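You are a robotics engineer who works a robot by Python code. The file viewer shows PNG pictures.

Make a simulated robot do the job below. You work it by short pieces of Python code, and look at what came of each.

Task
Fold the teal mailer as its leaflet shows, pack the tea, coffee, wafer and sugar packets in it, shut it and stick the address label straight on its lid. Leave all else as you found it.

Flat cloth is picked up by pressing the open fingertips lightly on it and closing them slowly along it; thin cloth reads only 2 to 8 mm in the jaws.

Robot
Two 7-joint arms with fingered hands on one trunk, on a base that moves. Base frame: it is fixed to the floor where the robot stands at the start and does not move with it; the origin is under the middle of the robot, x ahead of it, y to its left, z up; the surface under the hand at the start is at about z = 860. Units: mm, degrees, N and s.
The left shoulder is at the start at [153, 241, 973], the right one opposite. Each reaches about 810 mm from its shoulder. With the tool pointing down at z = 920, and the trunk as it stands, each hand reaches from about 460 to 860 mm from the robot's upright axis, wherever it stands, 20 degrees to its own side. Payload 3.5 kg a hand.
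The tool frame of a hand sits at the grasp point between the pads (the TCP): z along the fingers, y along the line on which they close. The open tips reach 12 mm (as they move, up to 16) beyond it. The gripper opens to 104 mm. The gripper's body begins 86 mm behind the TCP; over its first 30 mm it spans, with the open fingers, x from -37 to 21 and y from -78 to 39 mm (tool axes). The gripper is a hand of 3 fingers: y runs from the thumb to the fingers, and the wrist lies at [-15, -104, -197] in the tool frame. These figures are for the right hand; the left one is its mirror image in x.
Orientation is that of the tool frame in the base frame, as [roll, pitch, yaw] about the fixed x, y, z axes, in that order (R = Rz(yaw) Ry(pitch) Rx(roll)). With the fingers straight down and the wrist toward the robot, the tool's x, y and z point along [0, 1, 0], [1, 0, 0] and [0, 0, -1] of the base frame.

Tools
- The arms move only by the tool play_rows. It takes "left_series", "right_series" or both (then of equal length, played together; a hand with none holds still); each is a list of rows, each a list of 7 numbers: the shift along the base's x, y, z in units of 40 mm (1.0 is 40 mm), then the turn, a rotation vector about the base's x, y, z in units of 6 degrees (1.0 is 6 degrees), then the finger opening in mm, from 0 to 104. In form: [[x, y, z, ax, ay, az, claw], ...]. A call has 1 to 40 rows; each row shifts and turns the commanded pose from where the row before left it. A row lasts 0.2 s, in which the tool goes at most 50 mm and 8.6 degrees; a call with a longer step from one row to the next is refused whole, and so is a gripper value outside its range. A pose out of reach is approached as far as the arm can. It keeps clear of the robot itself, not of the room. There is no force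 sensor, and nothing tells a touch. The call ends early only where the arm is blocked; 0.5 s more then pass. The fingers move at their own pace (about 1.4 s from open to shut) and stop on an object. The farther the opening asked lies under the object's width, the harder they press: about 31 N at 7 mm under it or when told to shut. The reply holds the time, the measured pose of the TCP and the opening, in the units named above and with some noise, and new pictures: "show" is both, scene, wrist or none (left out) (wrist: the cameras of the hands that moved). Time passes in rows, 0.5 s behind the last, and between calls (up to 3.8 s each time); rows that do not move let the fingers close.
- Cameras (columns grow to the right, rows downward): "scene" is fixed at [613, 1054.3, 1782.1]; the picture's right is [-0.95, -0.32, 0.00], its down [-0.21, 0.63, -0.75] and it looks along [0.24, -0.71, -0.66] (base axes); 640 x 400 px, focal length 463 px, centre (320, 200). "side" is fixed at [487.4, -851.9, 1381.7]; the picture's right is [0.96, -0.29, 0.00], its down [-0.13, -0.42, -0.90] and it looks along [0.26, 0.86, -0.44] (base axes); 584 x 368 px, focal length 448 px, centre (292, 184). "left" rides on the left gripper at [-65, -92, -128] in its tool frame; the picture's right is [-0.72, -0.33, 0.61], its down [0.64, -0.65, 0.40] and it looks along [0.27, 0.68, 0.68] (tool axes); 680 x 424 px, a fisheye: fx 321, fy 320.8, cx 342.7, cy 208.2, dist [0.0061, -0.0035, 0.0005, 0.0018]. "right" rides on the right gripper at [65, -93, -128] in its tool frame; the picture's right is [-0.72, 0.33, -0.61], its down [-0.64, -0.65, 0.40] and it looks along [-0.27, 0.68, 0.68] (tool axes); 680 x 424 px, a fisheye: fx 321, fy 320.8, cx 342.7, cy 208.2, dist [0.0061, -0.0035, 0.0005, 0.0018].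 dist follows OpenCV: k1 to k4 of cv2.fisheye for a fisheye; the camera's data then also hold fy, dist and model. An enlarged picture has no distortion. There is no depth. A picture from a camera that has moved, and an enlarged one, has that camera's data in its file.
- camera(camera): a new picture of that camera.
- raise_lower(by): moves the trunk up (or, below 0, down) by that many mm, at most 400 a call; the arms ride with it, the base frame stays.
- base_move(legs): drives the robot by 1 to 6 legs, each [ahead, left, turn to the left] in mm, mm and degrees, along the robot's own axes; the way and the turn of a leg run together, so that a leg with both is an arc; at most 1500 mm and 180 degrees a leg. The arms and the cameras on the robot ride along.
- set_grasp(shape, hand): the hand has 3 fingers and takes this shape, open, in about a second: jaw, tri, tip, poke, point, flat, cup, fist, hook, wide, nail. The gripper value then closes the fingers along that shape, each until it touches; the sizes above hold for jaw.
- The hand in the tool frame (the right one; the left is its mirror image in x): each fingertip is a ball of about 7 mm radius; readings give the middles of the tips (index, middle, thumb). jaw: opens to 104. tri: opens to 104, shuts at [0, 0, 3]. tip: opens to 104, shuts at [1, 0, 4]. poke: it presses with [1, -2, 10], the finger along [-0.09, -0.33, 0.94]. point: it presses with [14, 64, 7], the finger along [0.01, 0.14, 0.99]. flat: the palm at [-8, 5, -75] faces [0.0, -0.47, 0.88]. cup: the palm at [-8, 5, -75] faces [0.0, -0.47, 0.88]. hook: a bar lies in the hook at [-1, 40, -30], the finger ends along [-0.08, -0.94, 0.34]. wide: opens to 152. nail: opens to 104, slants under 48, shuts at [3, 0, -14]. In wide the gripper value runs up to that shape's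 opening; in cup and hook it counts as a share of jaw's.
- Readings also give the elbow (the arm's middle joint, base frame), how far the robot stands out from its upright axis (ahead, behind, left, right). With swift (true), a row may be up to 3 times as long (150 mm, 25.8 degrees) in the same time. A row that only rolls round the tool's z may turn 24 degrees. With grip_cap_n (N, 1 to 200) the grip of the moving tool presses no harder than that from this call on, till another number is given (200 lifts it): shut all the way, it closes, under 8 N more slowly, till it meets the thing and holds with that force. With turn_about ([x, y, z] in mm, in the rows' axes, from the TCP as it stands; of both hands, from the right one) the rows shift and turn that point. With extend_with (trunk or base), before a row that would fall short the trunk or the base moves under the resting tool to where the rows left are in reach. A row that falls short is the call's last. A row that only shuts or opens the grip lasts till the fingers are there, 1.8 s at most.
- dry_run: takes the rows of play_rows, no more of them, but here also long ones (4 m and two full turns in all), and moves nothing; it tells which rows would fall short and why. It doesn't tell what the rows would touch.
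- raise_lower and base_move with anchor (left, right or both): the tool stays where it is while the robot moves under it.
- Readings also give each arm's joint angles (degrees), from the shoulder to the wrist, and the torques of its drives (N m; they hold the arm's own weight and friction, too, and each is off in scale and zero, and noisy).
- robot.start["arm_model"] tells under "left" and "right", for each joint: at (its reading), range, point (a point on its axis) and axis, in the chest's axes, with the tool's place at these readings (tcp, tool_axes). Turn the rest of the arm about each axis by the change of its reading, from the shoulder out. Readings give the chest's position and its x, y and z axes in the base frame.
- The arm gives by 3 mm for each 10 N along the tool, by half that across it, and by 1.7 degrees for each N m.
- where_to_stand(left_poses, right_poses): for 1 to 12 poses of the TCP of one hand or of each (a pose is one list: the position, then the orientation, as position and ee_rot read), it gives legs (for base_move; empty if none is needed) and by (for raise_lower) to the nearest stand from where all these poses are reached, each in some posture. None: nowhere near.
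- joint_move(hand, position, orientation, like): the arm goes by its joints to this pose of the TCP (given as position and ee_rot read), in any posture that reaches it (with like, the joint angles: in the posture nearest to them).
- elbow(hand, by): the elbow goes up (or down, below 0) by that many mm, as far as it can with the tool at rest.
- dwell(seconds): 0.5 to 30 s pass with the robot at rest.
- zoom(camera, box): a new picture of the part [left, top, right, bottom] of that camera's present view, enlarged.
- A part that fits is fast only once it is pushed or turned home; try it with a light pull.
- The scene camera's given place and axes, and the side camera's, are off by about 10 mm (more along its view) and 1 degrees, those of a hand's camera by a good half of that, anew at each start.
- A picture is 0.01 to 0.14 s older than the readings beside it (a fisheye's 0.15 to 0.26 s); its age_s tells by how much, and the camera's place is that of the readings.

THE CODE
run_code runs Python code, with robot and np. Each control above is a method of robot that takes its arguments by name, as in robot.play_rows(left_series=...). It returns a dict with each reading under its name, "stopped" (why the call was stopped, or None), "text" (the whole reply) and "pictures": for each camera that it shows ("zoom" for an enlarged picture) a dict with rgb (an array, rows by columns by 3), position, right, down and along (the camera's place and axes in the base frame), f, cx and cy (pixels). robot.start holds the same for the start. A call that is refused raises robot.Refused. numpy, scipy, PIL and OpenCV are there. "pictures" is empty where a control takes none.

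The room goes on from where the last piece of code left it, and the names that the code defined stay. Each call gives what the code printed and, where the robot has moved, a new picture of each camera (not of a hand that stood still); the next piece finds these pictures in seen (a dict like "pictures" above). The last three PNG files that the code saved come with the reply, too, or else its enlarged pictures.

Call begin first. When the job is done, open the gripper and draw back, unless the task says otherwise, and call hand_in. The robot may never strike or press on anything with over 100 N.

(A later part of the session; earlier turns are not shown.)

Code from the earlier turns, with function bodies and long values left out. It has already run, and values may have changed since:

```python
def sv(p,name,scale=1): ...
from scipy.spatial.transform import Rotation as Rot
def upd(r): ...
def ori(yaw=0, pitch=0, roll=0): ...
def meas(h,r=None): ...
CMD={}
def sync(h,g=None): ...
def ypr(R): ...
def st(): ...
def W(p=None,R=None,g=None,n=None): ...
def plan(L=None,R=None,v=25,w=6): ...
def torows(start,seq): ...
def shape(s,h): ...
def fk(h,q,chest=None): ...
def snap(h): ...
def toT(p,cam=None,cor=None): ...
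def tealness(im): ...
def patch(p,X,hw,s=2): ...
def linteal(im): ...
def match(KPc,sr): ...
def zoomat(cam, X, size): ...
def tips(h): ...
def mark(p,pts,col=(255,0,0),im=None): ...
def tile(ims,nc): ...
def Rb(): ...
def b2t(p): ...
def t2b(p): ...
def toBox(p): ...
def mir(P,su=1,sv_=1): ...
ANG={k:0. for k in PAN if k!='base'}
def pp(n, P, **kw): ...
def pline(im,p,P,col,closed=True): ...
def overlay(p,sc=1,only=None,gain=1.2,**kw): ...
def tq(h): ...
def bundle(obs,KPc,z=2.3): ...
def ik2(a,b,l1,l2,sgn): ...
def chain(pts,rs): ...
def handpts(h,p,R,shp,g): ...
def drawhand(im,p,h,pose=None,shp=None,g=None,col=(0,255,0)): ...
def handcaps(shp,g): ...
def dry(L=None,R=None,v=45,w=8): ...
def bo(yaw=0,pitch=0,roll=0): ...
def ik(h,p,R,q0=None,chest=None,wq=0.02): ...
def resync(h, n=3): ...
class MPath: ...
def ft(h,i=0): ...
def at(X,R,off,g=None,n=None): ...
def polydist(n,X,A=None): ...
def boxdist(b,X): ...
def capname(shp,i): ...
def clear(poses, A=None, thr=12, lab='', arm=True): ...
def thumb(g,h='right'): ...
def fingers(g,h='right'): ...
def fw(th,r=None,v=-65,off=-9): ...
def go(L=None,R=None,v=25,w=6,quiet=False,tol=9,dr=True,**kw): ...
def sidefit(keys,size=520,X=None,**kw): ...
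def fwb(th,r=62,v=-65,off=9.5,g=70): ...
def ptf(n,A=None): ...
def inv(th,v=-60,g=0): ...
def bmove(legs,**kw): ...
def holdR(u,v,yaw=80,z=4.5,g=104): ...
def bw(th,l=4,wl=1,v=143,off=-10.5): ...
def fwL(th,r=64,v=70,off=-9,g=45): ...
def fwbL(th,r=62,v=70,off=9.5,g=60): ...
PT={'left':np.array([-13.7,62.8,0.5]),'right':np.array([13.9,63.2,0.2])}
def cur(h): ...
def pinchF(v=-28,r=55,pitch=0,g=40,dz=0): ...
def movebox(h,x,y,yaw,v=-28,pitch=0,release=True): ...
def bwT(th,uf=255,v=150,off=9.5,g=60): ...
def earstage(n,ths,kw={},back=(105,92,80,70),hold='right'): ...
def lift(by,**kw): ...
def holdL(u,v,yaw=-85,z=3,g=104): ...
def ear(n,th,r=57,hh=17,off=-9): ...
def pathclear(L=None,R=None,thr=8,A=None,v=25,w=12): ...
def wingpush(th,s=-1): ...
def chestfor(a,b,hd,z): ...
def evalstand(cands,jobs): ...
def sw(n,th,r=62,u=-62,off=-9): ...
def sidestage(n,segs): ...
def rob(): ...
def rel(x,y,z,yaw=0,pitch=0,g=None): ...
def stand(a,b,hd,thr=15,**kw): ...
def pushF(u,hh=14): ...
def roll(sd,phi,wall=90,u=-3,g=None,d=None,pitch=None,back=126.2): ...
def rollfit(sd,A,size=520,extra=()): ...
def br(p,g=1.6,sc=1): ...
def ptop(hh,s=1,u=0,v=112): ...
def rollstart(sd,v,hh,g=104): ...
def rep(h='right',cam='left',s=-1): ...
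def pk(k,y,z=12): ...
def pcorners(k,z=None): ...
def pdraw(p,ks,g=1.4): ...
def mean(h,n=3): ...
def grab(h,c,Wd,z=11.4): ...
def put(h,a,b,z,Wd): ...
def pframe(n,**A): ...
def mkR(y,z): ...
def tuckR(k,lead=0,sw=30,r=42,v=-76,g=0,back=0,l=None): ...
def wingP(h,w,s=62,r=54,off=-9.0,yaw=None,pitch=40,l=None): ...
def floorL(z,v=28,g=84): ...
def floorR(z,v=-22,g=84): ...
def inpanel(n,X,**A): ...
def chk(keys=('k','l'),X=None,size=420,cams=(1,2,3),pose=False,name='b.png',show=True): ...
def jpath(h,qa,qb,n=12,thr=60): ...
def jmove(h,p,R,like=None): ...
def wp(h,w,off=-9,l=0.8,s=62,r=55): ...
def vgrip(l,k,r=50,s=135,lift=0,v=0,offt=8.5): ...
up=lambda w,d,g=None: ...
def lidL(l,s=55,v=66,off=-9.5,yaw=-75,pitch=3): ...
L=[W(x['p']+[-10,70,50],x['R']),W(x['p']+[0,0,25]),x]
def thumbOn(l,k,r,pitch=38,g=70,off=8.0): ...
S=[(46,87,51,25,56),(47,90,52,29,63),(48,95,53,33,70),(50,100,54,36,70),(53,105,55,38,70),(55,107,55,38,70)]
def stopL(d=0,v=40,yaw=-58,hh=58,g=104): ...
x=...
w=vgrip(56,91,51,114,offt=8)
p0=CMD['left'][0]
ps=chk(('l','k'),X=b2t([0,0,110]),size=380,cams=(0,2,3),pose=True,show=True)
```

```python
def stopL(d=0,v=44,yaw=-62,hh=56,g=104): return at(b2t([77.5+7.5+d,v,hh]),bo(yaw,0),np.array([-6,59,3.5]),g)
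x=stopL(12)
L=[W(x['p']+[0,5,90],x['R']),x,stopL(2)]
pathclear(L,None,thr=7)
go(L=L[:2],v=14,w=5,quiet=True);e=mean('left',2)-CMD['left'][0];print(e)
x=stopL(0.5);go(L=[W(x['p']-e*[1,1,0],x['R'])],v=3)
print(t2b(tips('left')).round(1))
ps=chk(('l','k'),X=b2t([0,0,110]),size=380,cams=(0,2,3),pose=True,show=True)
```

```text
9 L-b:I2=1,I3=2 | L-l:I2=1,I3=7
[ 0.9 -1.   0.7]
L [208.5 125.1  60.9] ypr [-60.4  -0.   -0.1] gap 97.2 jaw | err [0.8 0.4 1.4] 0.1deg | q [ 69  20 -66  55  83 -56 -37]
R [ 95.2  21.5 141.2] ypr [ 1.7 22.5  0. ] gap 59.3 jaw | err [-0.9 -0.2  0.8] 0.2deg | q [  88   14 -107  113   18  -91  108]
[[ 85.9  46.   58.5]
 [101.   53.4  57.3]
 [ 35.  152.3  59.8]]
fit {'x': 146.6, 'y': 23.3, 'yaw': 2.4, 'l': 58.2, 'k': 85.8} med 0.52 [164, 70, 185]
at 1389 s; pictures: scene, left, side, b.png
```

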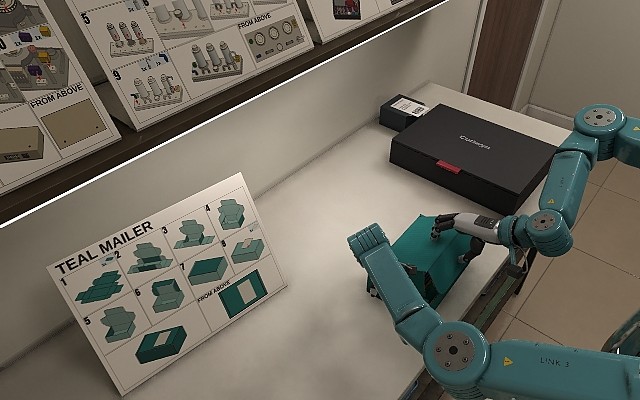

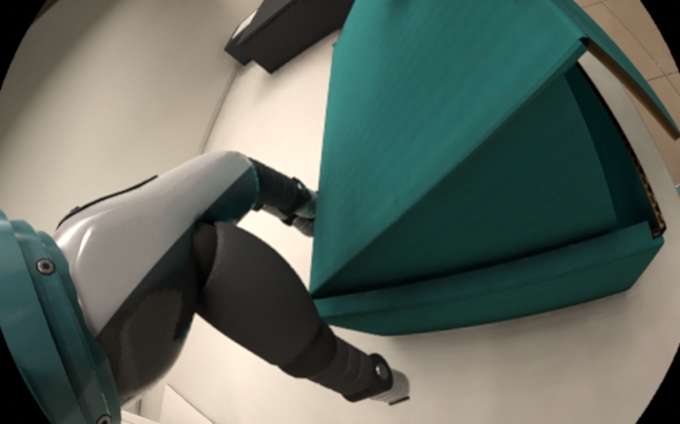

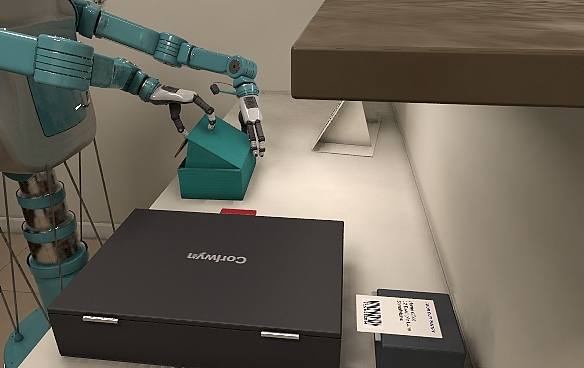

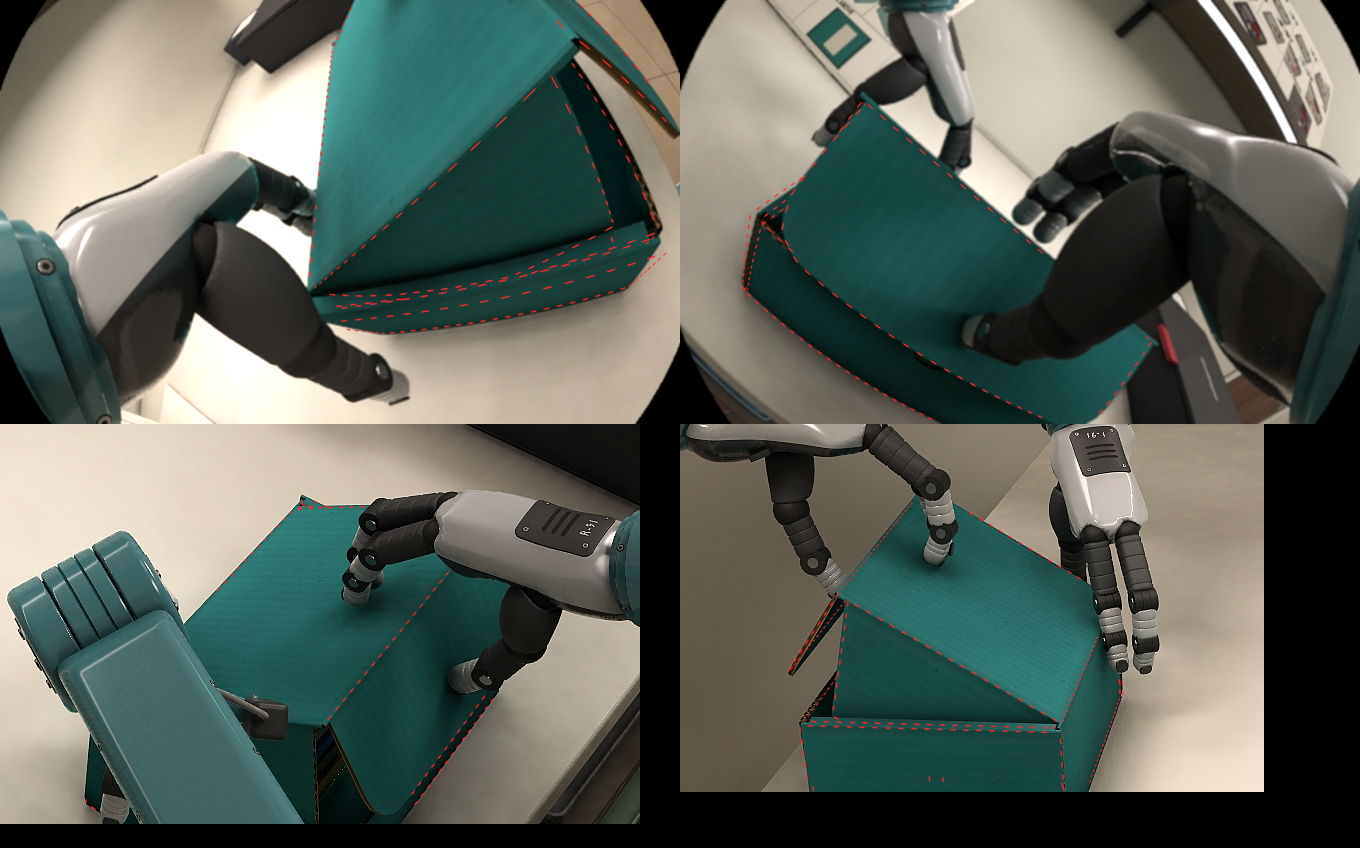

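```python
print(inpanel('k',tips('right')[2]),inpanel('l',tips('right')[:2]))
go(R=[vgrip(l,k,r,114,offt=8,v=v) for l,k,r,v in[(56,88,48,4),(55,92,50,9),(55,96,52,14),(55,100,53,18),(55,104,54,20)]],v=2.5,w=2)
ANG['l']=56;ANG['k']=101;ps=chk(('l','k','b'),X=b2t([0,0,110]),size=380,cams=(0,2,3),pose=True,show=True)
print(inpanel('k',tips('right')[2]),inpanel('l',tips('right')[:2]),'tip',t2b(pp('k',[375.5,0,-1.5])))
```

```text
[[349.8  -0.7  -8.1]] [[270.6   5.9 -12.1]
 [270.9 -11.2 -12.6]]
L [209.3 125.1  61.4] ypr [-60.3   0.1  -0.1] gap 93.7 jaw | err [1.6 0.3 1.9] 0.2deg | q [ 69  20 -66  55  83 -56 -37]
R [100.8  40.9 138.1] ypr [ 2.6 31.4  0.1] gap 54.2 jaw | err [-0.5 -0.5  0.6] 0.2deg | q [  86   10 -112  110    8  -94  112]
fit {'x': 145.8, 'y': 27.7, 'yaw': 3.4, 'l': 57.2, 'k': 101.3, 'b': 90.6} med 0.71 [163, 75, 178]
[[350.1  15.2  -5.9]] [[267.8  20.9 -14. ]
 [267.4   4.2 -15. ]] tip [-78.1   0.   91.3]
at 1395 s; pictures: scene, right, side, b.png
```

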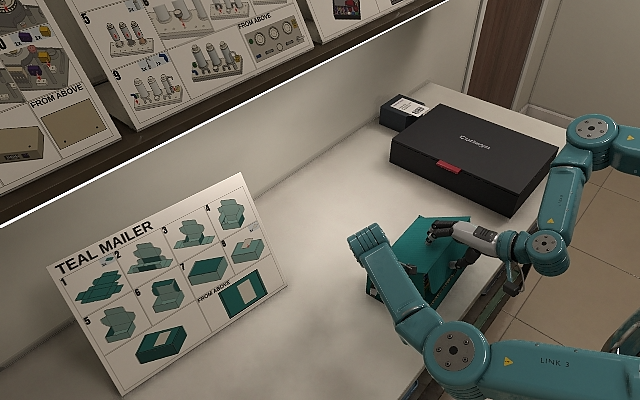

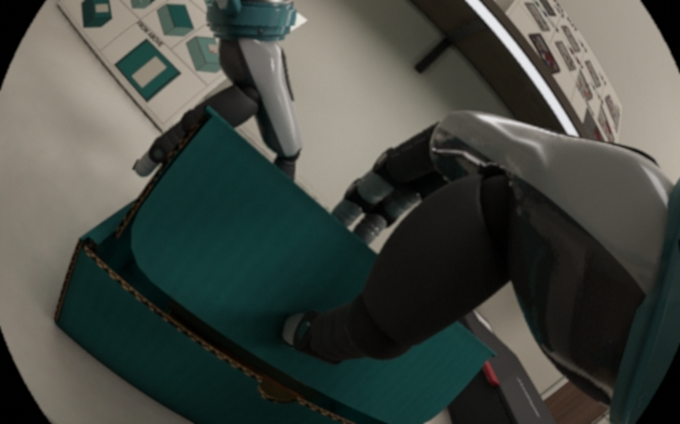

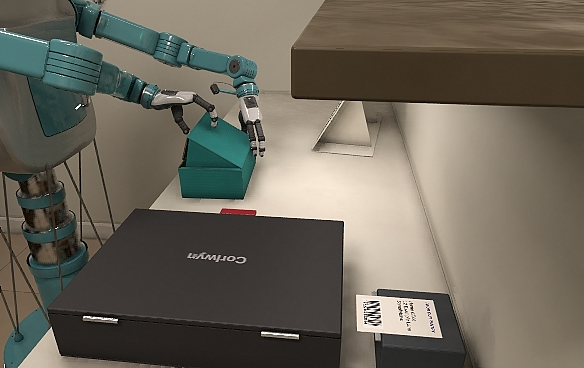

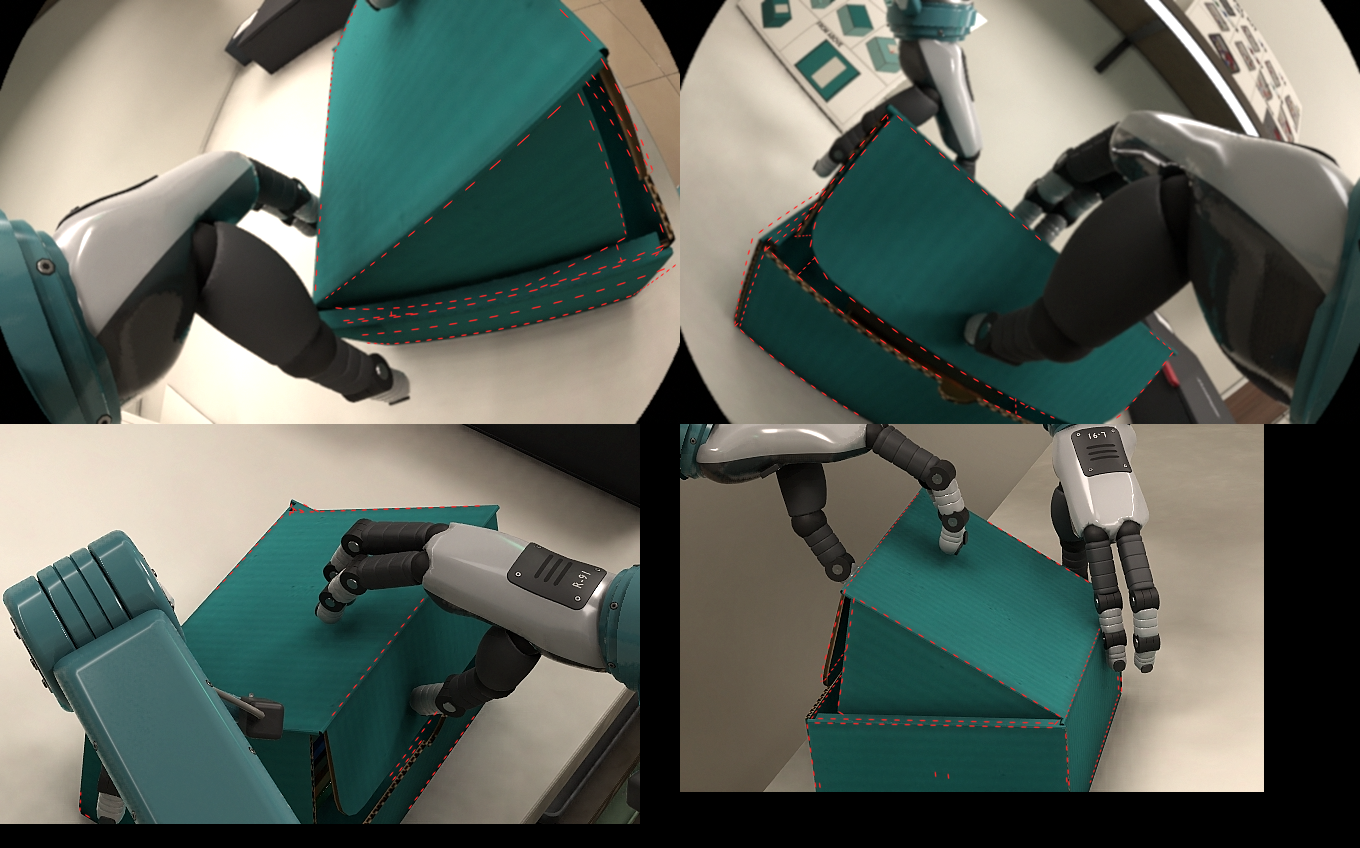

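```python
uh=Rb().apply([1,0,0])
go(R=[W(CMD['right'][0]+uh*5.5+[0,0,-1.5])],v=2,quiet=True)
ANG['k']=107;ps=chk(('l','k','b'),X=b2t([0,0,110]),size=380,cams=(0,2,3),pose=True,show=False)
print(inpanel('k',tips('right')[2]),inpanel('l',tips('right')[:2]),'tip',t2b(pp('k',[375.5,0,-1.5])))
z=[zoomat('left',b2t([-72,80,90]),90),zoomat('right',b2t([-72,70,88]),110),zoomat('side',b2t([-72,-60,92]),130),zoomat('scene',b2t([-72,70,90]),130)]
sv(tile([br(x,2.0) for x in z],2),'a.png')
```

```text
fit {'x': 145.4, 'y': 29.1, 'yaw': 3.6, 'l': 56.5, 'k': 109.5, 'b': 90.7} med 0.62 [141, 81, 171]
[[348.4  15.9  -7. ]] [[263.7  20.6 -15.8]
 [263.5   4.  -15.6]] tip [-68.3  -0.   89.5]
at 1401 s; pictures: scene, right, side, a.png
```

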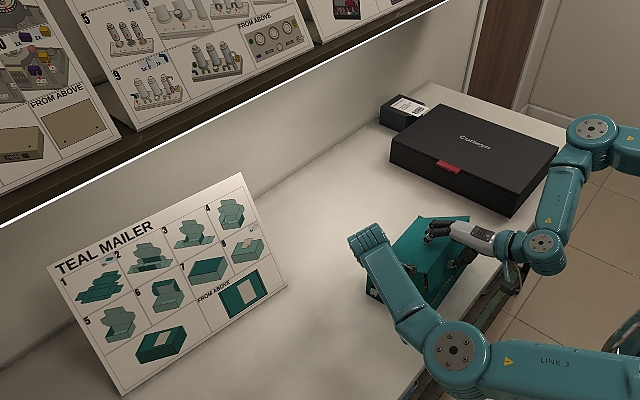

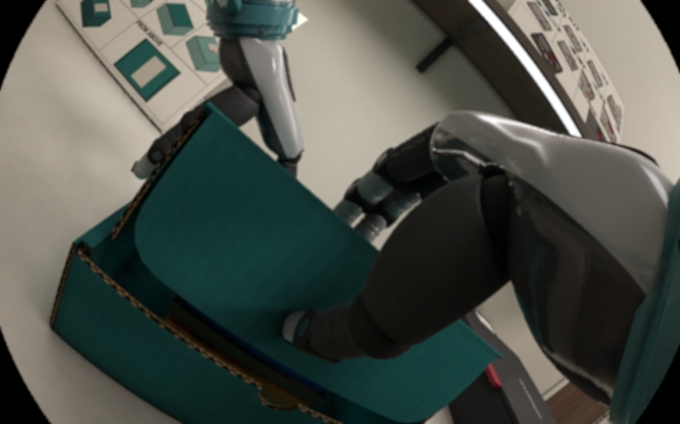

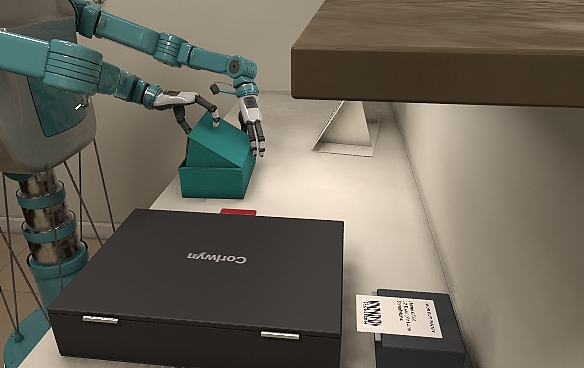

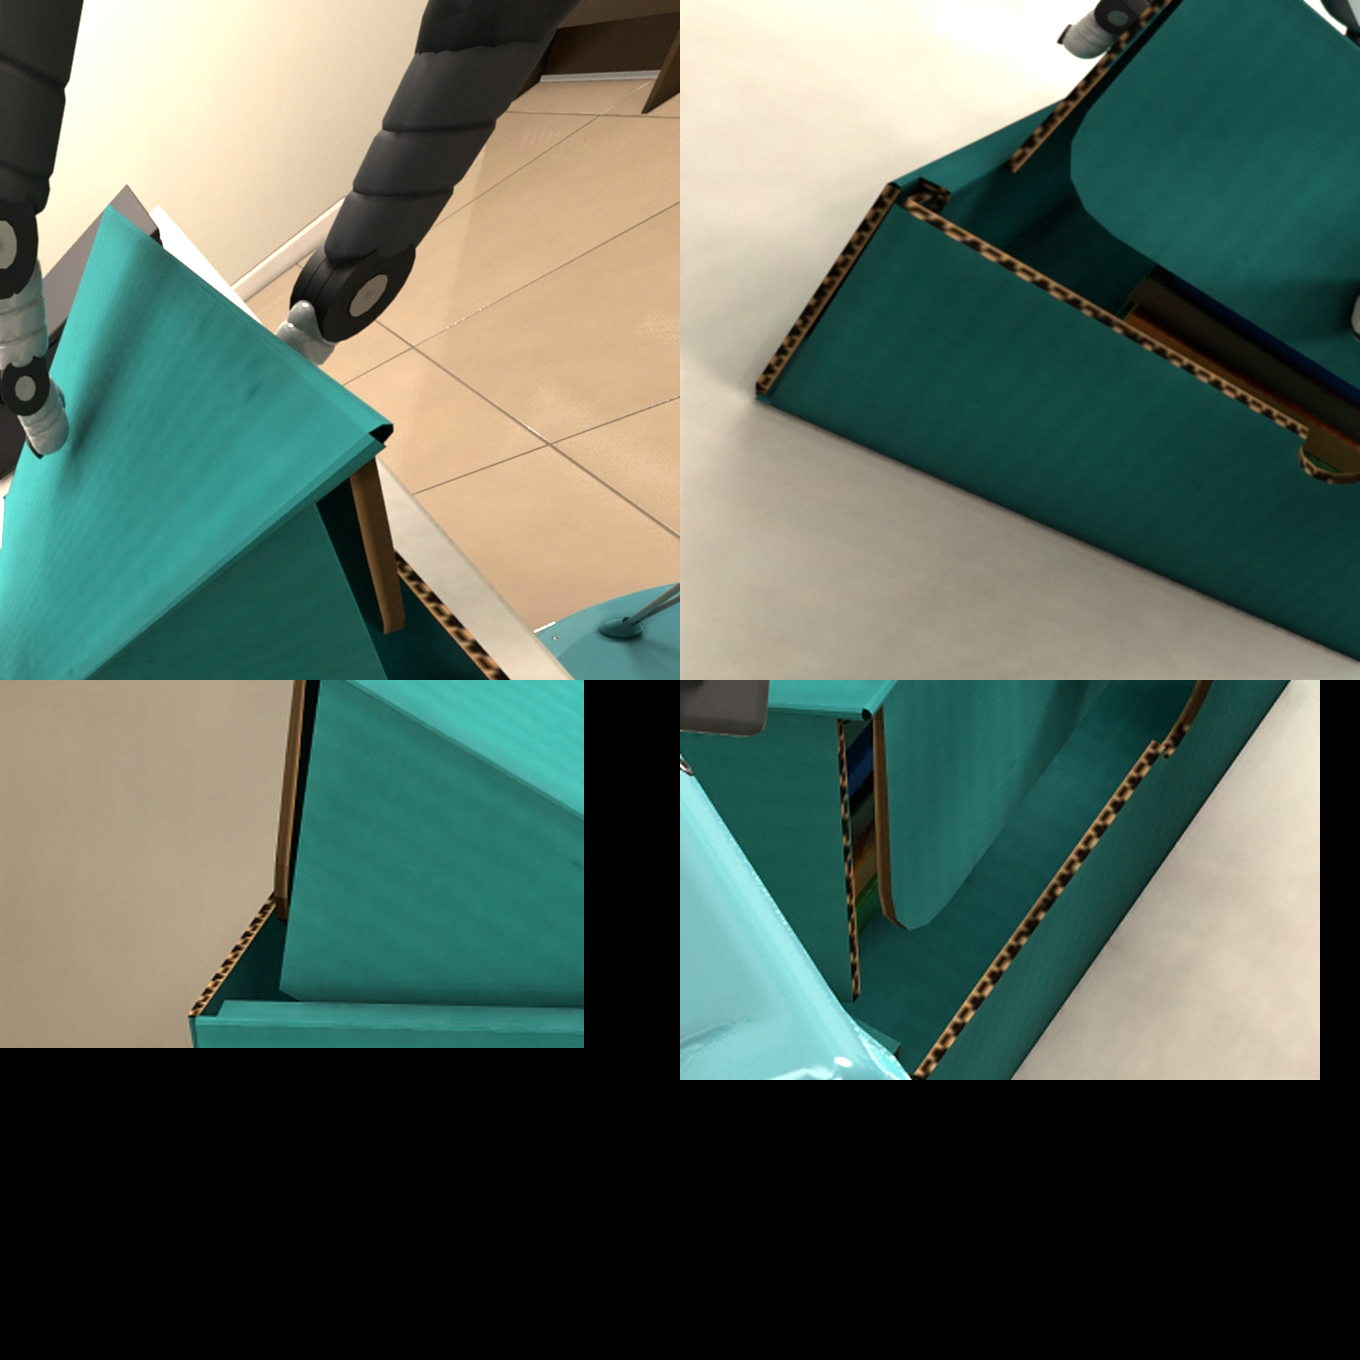

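```python
H=pp('l',[154.5,0,0]);ax=Rb().apply([0,-1,0])
p0,R0,_=CMD['right']
def about(a,dr=0):
    Q=Rot.from_rotvec(ax*np.radians(a));d=Q.apply(p0-H);return W(H+d-uh*dr,Q*R0)
print(t2b(about(10)['p']),t2b(p0),t2b(H))
R=[about(a,a*.1) for a in(2,4,6,8,10)]
w=R[-1];clear({'right':(w['p'],w['R'],'jaw',54)},dict(l=66,k=108),thr=8)
go(R=R,v=3,w=2)
ANG['l']=65;ANG['k']=108;ps=chk(('l','k','b'),X=b2t([0,0,100]),size=380,cams=(0,2,3),pose=True,show=False)
print(inpanel('k',tips('right')[2]),inpanel('l',tips('right')[:2]),'tip',t2b(pp('k',[375.5,0,-1.5])),t2b(tips('right')[2]))
z=[zoomat('right',b2t([-72,50,88]),150),zoomat('scene',b2t([-72,50,90]),170)]
sv(tile([br(x,2.0) for x in z],2),'a.png')
```

```text
[-45.8  14.9 115.7] [-37.8  14.9 136. ] [74.6 -0.  80. ]
 R-f:T3=3 | R-l:I3=5,M3=5 | R-k:T3=-4
L [206.9 124.9  60.8] ypr [-60.5   0.1  -0.2] gap 94.6 jaw | err [-0.8  0.1  1.3] 0.2deg | q [ 69  20 -66  55  84 -56 -37]
R [ 96.1  40.7 115.9] ypr [ 2.4 41.3  0.1] gap 55.4 jaw | err [-1.7 -0.4  0.2] 0.2deg | q [  77    9 -115  106  -10  -99  112]
fit {'x': 145.2, 'y': 29.5, 'yaw': 3.8, 'l': 62.6, 'k': 102.1, 'b': 90.8} med 0.80 [146, 84, 171]
[[359.4  14.8   0.5]] [[263.8  18.9  -8.8]
 [264.7   2.5  -8.1]] tip [-77.8  -0.   76. ] [-71.9  14.8  91.1]
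at 1408 s; pictures: scene, right, side, a.png
```

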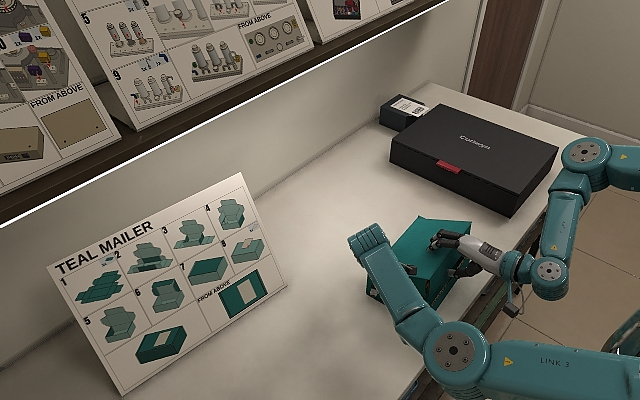

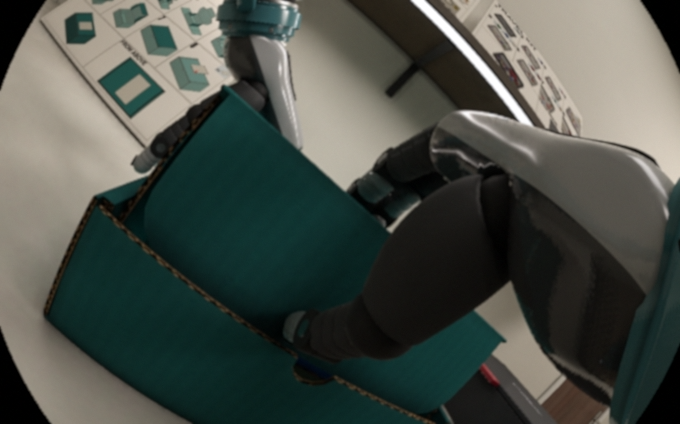

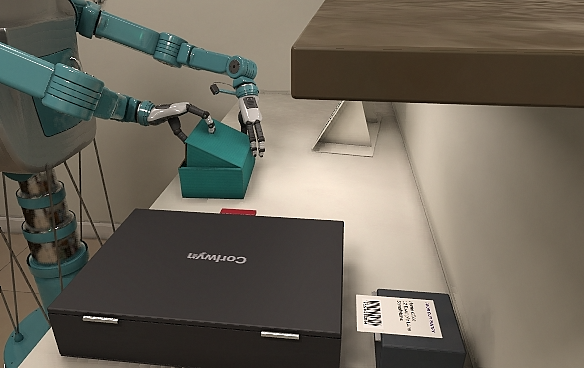

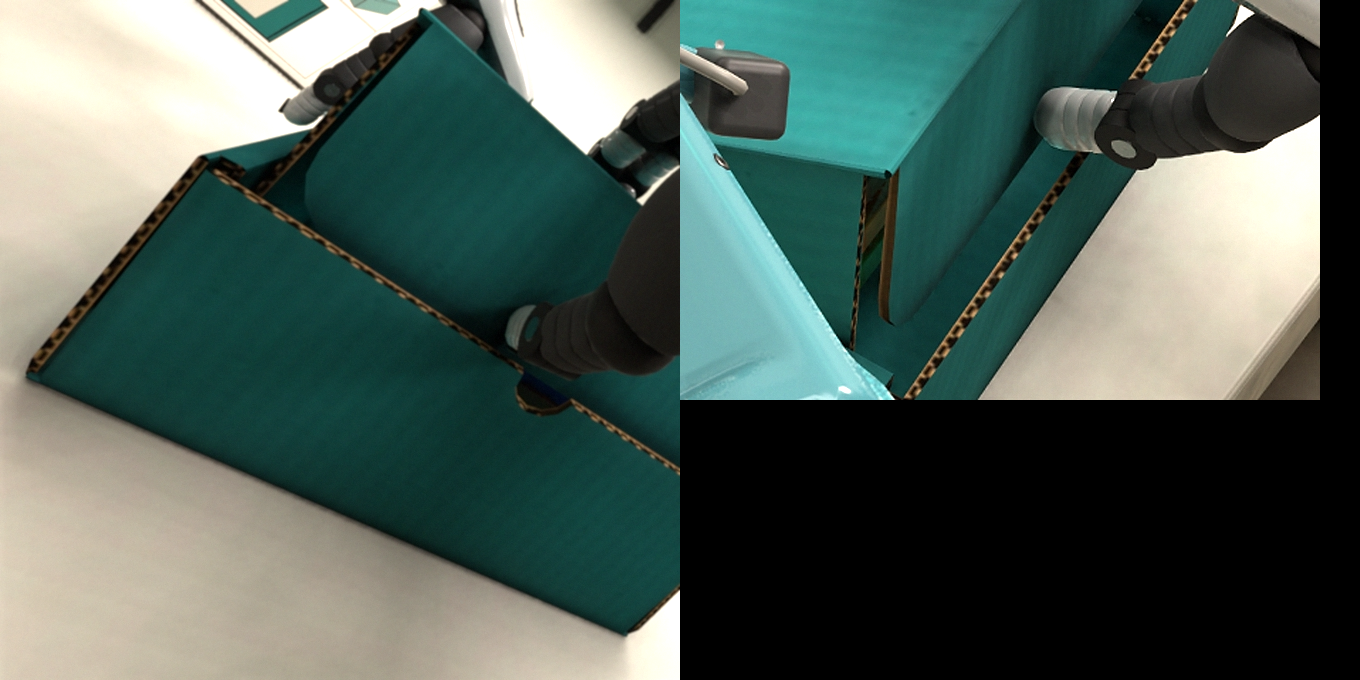

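```python
p0,R0,g0=CMD['right'];T0=p0+R0.apply(thumb(g0))
def piv(a,d=(0,0)):
    Q=Rot.from_rotvec(-ax*np.radians(a));return at(T0+uh*d[0]+[0,0,d[1]],Q*R0,thumb(g0),g0)
go(R=[piv(4,(-1,0)),piv(8,(-2,0)),piv(12,(-3,0)),piv(16,(-4,0))],v=3,w=2)
ANG['l']=68;ANG['k']=108;ps=chk(('l',),X=b2t([0,0,100]),size=380,cams=(0,2,3),pose=True,show=False)
print(inpanel('k',tips('right')[2]),inpanel('l',tips('right')[:2]),'tip',t2b(pp('k',[375.5,0,-1.5])),t2b(tips('right')[2]))
z=[zoomat('right',b2t([-72,50,88]),150),zoomat('scene',b2t([-72,50,90]),170)]
sv(tile([br(x,2.0) for x in z],2),'a.png')
```

```text
L [206.5 125.5  61.9] ypr [-60.5  -0.   -0.1] gap 93.9 jaw | err [-1.2  0.7  2.4] 0.1deg | q [ 69  20 -66  56  83 -56 -37]
R [ 99.7  41.7 111.5] ypr [ 2.4 25.8  0. ] gap 54.9 jaw | err [-0.1  0.4  3.6] 0.4deg | q [  80   11 -106  107    8  -91  105]
fit {'x': 145.4, 'y': 29.3, 'yaw': 3.8, 'l': 67.9} med 0.72 [128, 66, 173]
[[343.5  16.9 -10.9]] [[250.6  21.2  -9.1]
 [251.    3.7  -8.4]] tip [-69.4  -0.   61. ] [-77.   16.9  93.5]
at 1415 s; pictures: scene, right, side, a.png
```

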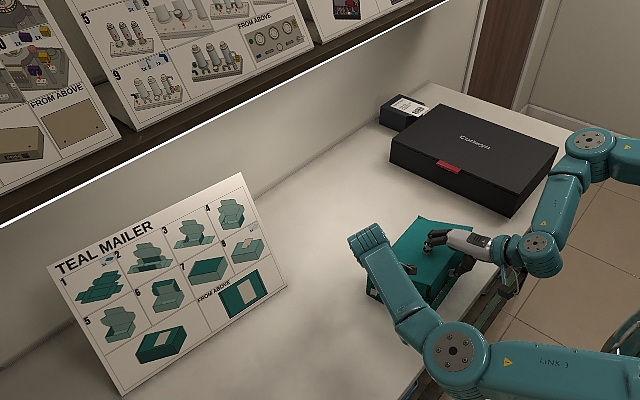

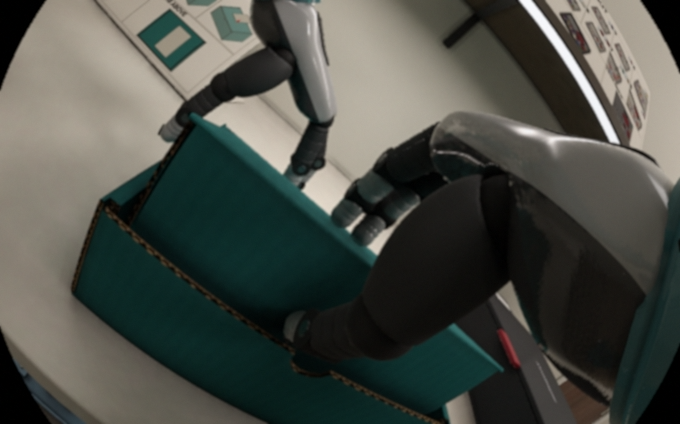

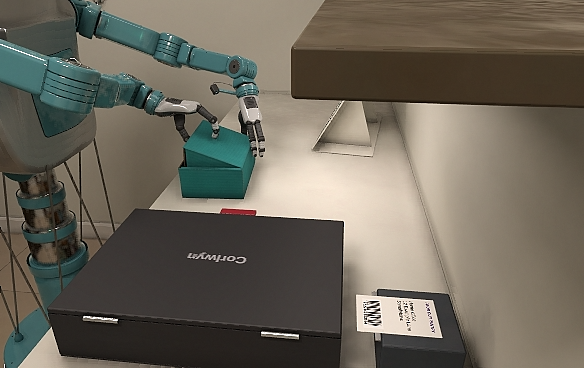

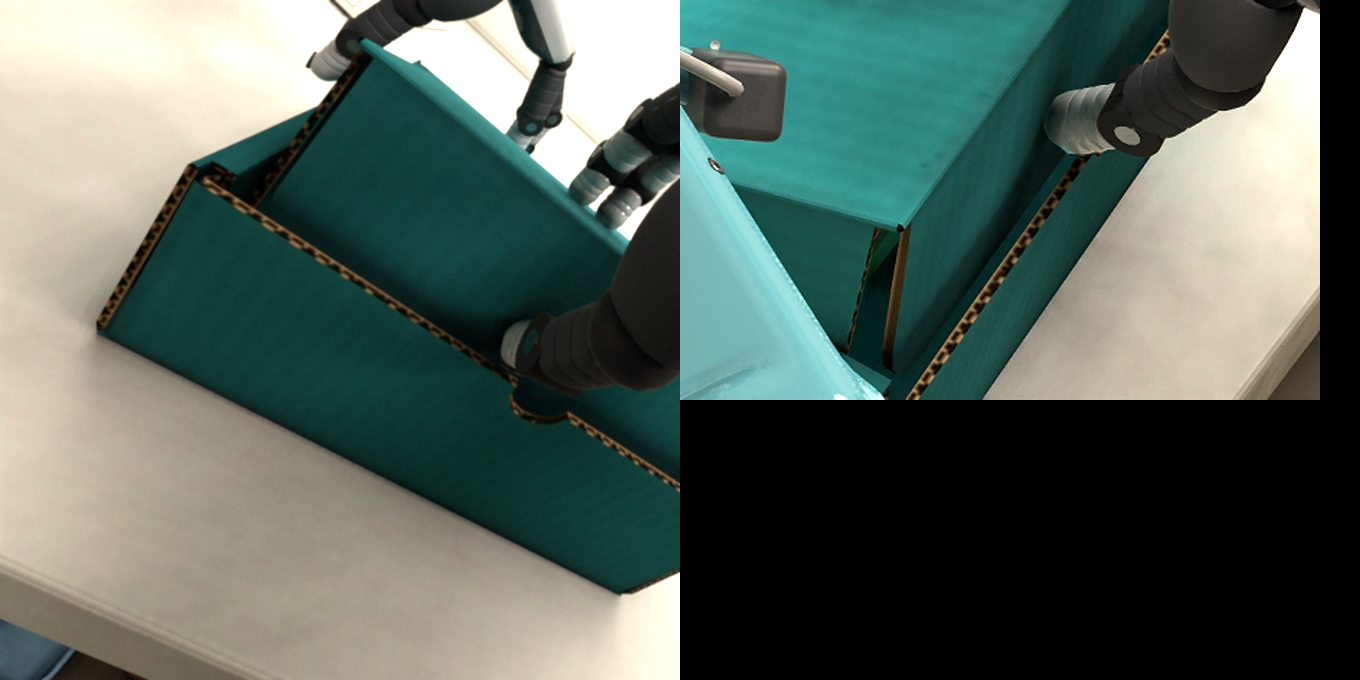

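```python
def fingOn(l,s,pitch,g,v=10,off=8.5): return at(pp('l',[154.5+s,v,-off],l=l),bo(0,pitch),fingers(g),g)
R=[fingOn(68.5,97,24,64,12),fingOn(69,99,21,80,12),fingOn(72,104,16,92,11),fingOn(76,110,12,96,10),fingOn(80,114,8,96,8),fingOn(83,117,6,96,6),fingOn(86,120,4,96,5)]
print([t2b(w['p']+w['R'].apply(thumb(w['g']))).round().tolist() for w in R])
go(R=R,v=3,w=2)
ANG['l']=84;ANG['k']=95;ps=chk(('l','b','f'),X=b2t([0,0,70]),size=360,cams=(0,1,2,3),pose=True,show=True)
print(inpanel('l',tips('right')[:2]))
```

```text
[[-85.0, 15.0, 91.0], [-104.0, 15.0, 89.0], [-125.0, 14.0, 91.0], [-139.0, 13.0, 92.0], [-146.0, 11.0, 92.0], [-151.0, 9.0, 91.0], [-155.0, 8.0, 89.0]]
L [206.6 125.4  61.7] ypr [-60.6   0.1  -0.1] gap 94.7 jaw | err [-1.2  0.6  2.2] 0.2deg | q [ 69  20 -66  56  84 -56 -37]
R [44.5 30.1 95.5] ypr [4.1 4.4 0.4] gap 96.0 jaw | err [-0.8  0.   1. ] 0.6deg | q [ 80  16 -98 112  30 -88  97]
fit {'x': 143.6, 'y': 30.3, 'yaw': 4.2, 'l': 85.9, 'b': 90.7, 'f': 89.1} med 0.82 [174, 134, 112, 201]
[[274.1  13.6  -9.2]
 [273.3  -3.7  -9. ]]
at 1423 s; pictures: scene, right, side, b.png
```

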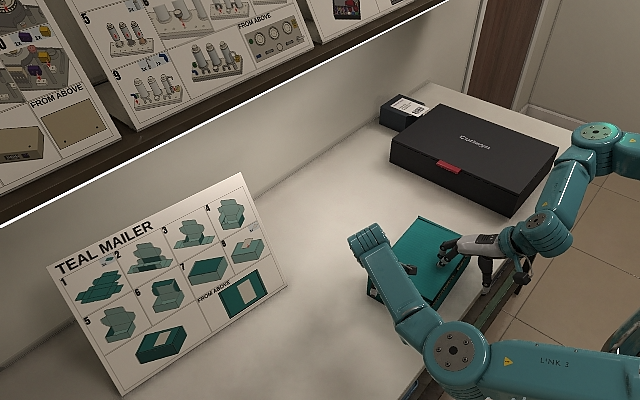

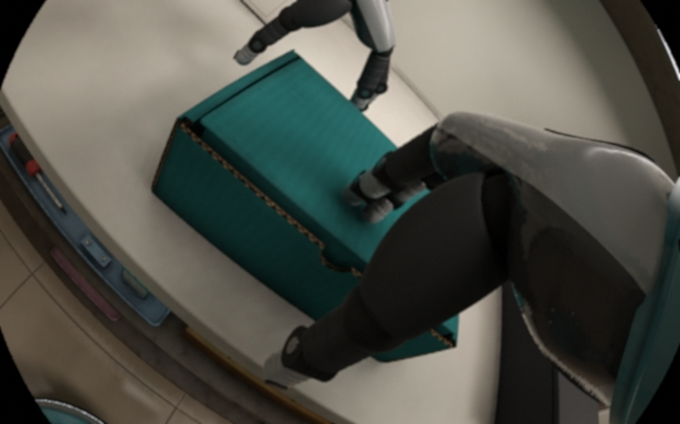

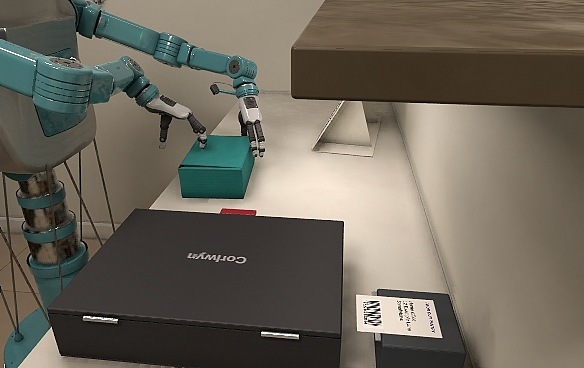

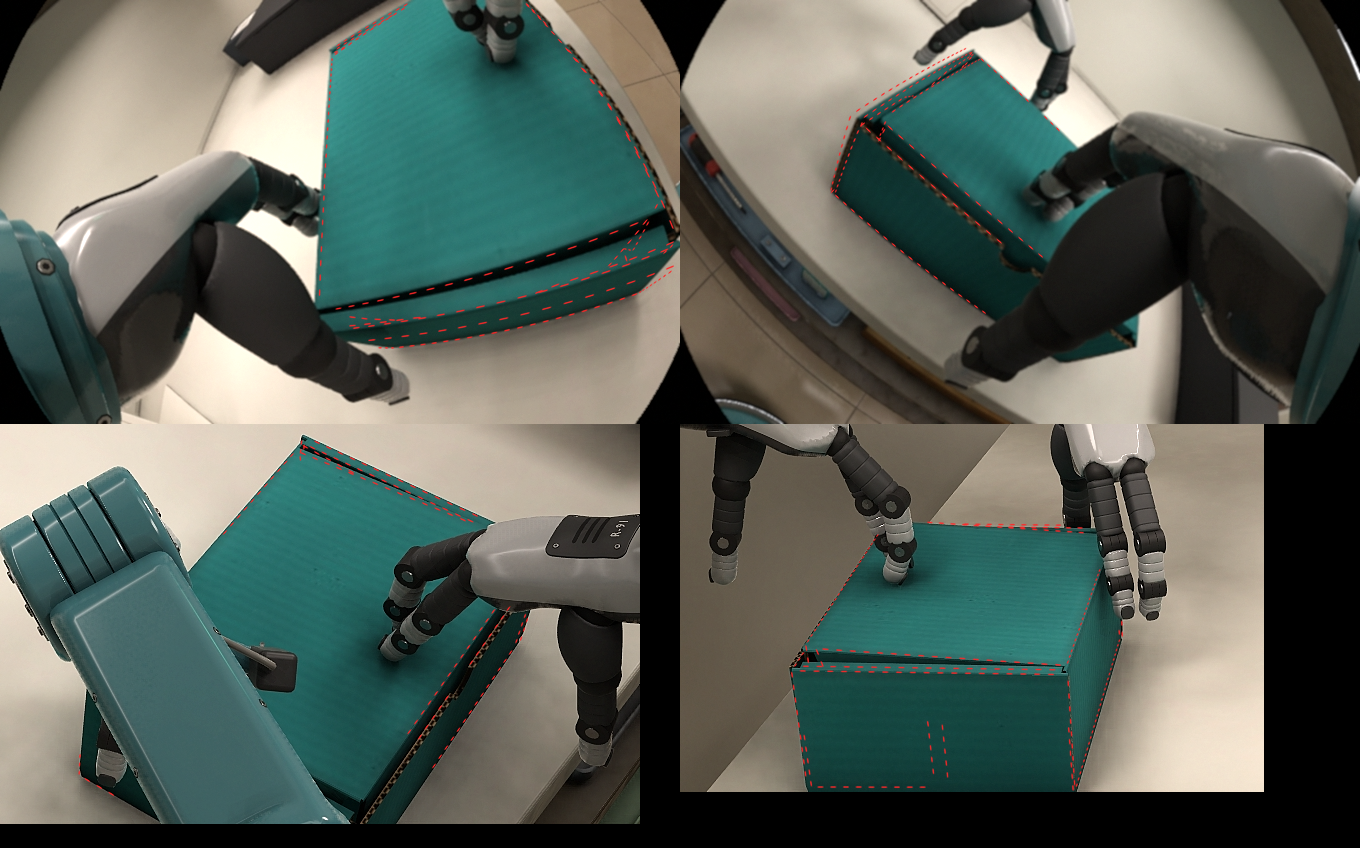

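```python
go(L=[W(CMD['left'][0]+uh*8)],v=4,quiet=True)
go(R=[fingOn(88,122,3,96,4),fingOn(90,123,2,96,3),fingOn(91,123,2,96,3)],v=2,w=2)
ANG['l']=90;ANG['k']=90;ps=chk(('l','b','f'),X=b2t([0,0,70]),size=360,cams=(0,1,2,3),pose=True,show=False)
print(t2b(tips('right')[:2]))
z1=zoomat('side',b2t([0,-110,78]),200)
go(R=[W(CMD['right'][0]+[0,0,12])],v=3,quiet=True)
go(L=[W(CMD['left'][0]+[5,10,70]),W([130,260,190],ori(-30,5))],R=[W(CMD['right'][0]+[0,0,50]),W([90,-160,200],ori(15,0))],v=18,w=6)
upd(robot.dwell(seconds=3))
ps=chk(('l','b','f'),X=b2t([0,0,70]),size=340,cams=(0,1,2,3),pose=True,show=True)
z2=zoomat('side',b2t([0,-110,78]),200)
sv(tile([br(z1,1.8),br(z2,1.8)],2),'a.png')
```

```text
L [215.8 124.9  60. ] ypr [-60.6   0.1  -0.1] gap 94.7 jaw | err [ 0.1 -0.4  0.5] 0.2deg | q [ 69  18 -65  51  84 -56 -40]
R [40.1 28.2 88.9] ypr [4.1 2.2 0.4] gap 96.0 jaw | err [0.3 0.  3. ] 0.5deg | q [ 79  16 -98 111  32 -87  96]
fit {'x': 143.9, 'y': 30.2, 'yaw': 3.9, 'l': 86.3, 'b': 93.4, 'f': 89.0} med 0.70 [172, 150, 114, 209]
[[-49.3  11.9  86.9]
 [-48.5  -5.4  86.7]]
L [129.4 258.  189. ] ypr [-30.    5.1   0.1] gap 94.7 jaw | err [-0.6 -2.  -1. ] 0.1deg | q [ 68  58 -61 108  67 -59  17]
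R [  88.8 -161.2  200.7] ypr [15.   0.2  0.2] gap 95.9 jaw | err [-1.2 -1.2  0.7] 0.3deg | q [ 91  54 -87 120  58 -69  57]
fit {'x': 144.6, 'y': 27.8, 'yaw': 4.0, 'l': 86.2, 'b': 92.8, 'f': 89.6} med 0.92 [304, 326, 116, 217]
at 1441 s; pictures: scene, right, left, side, b.png, a.png
```

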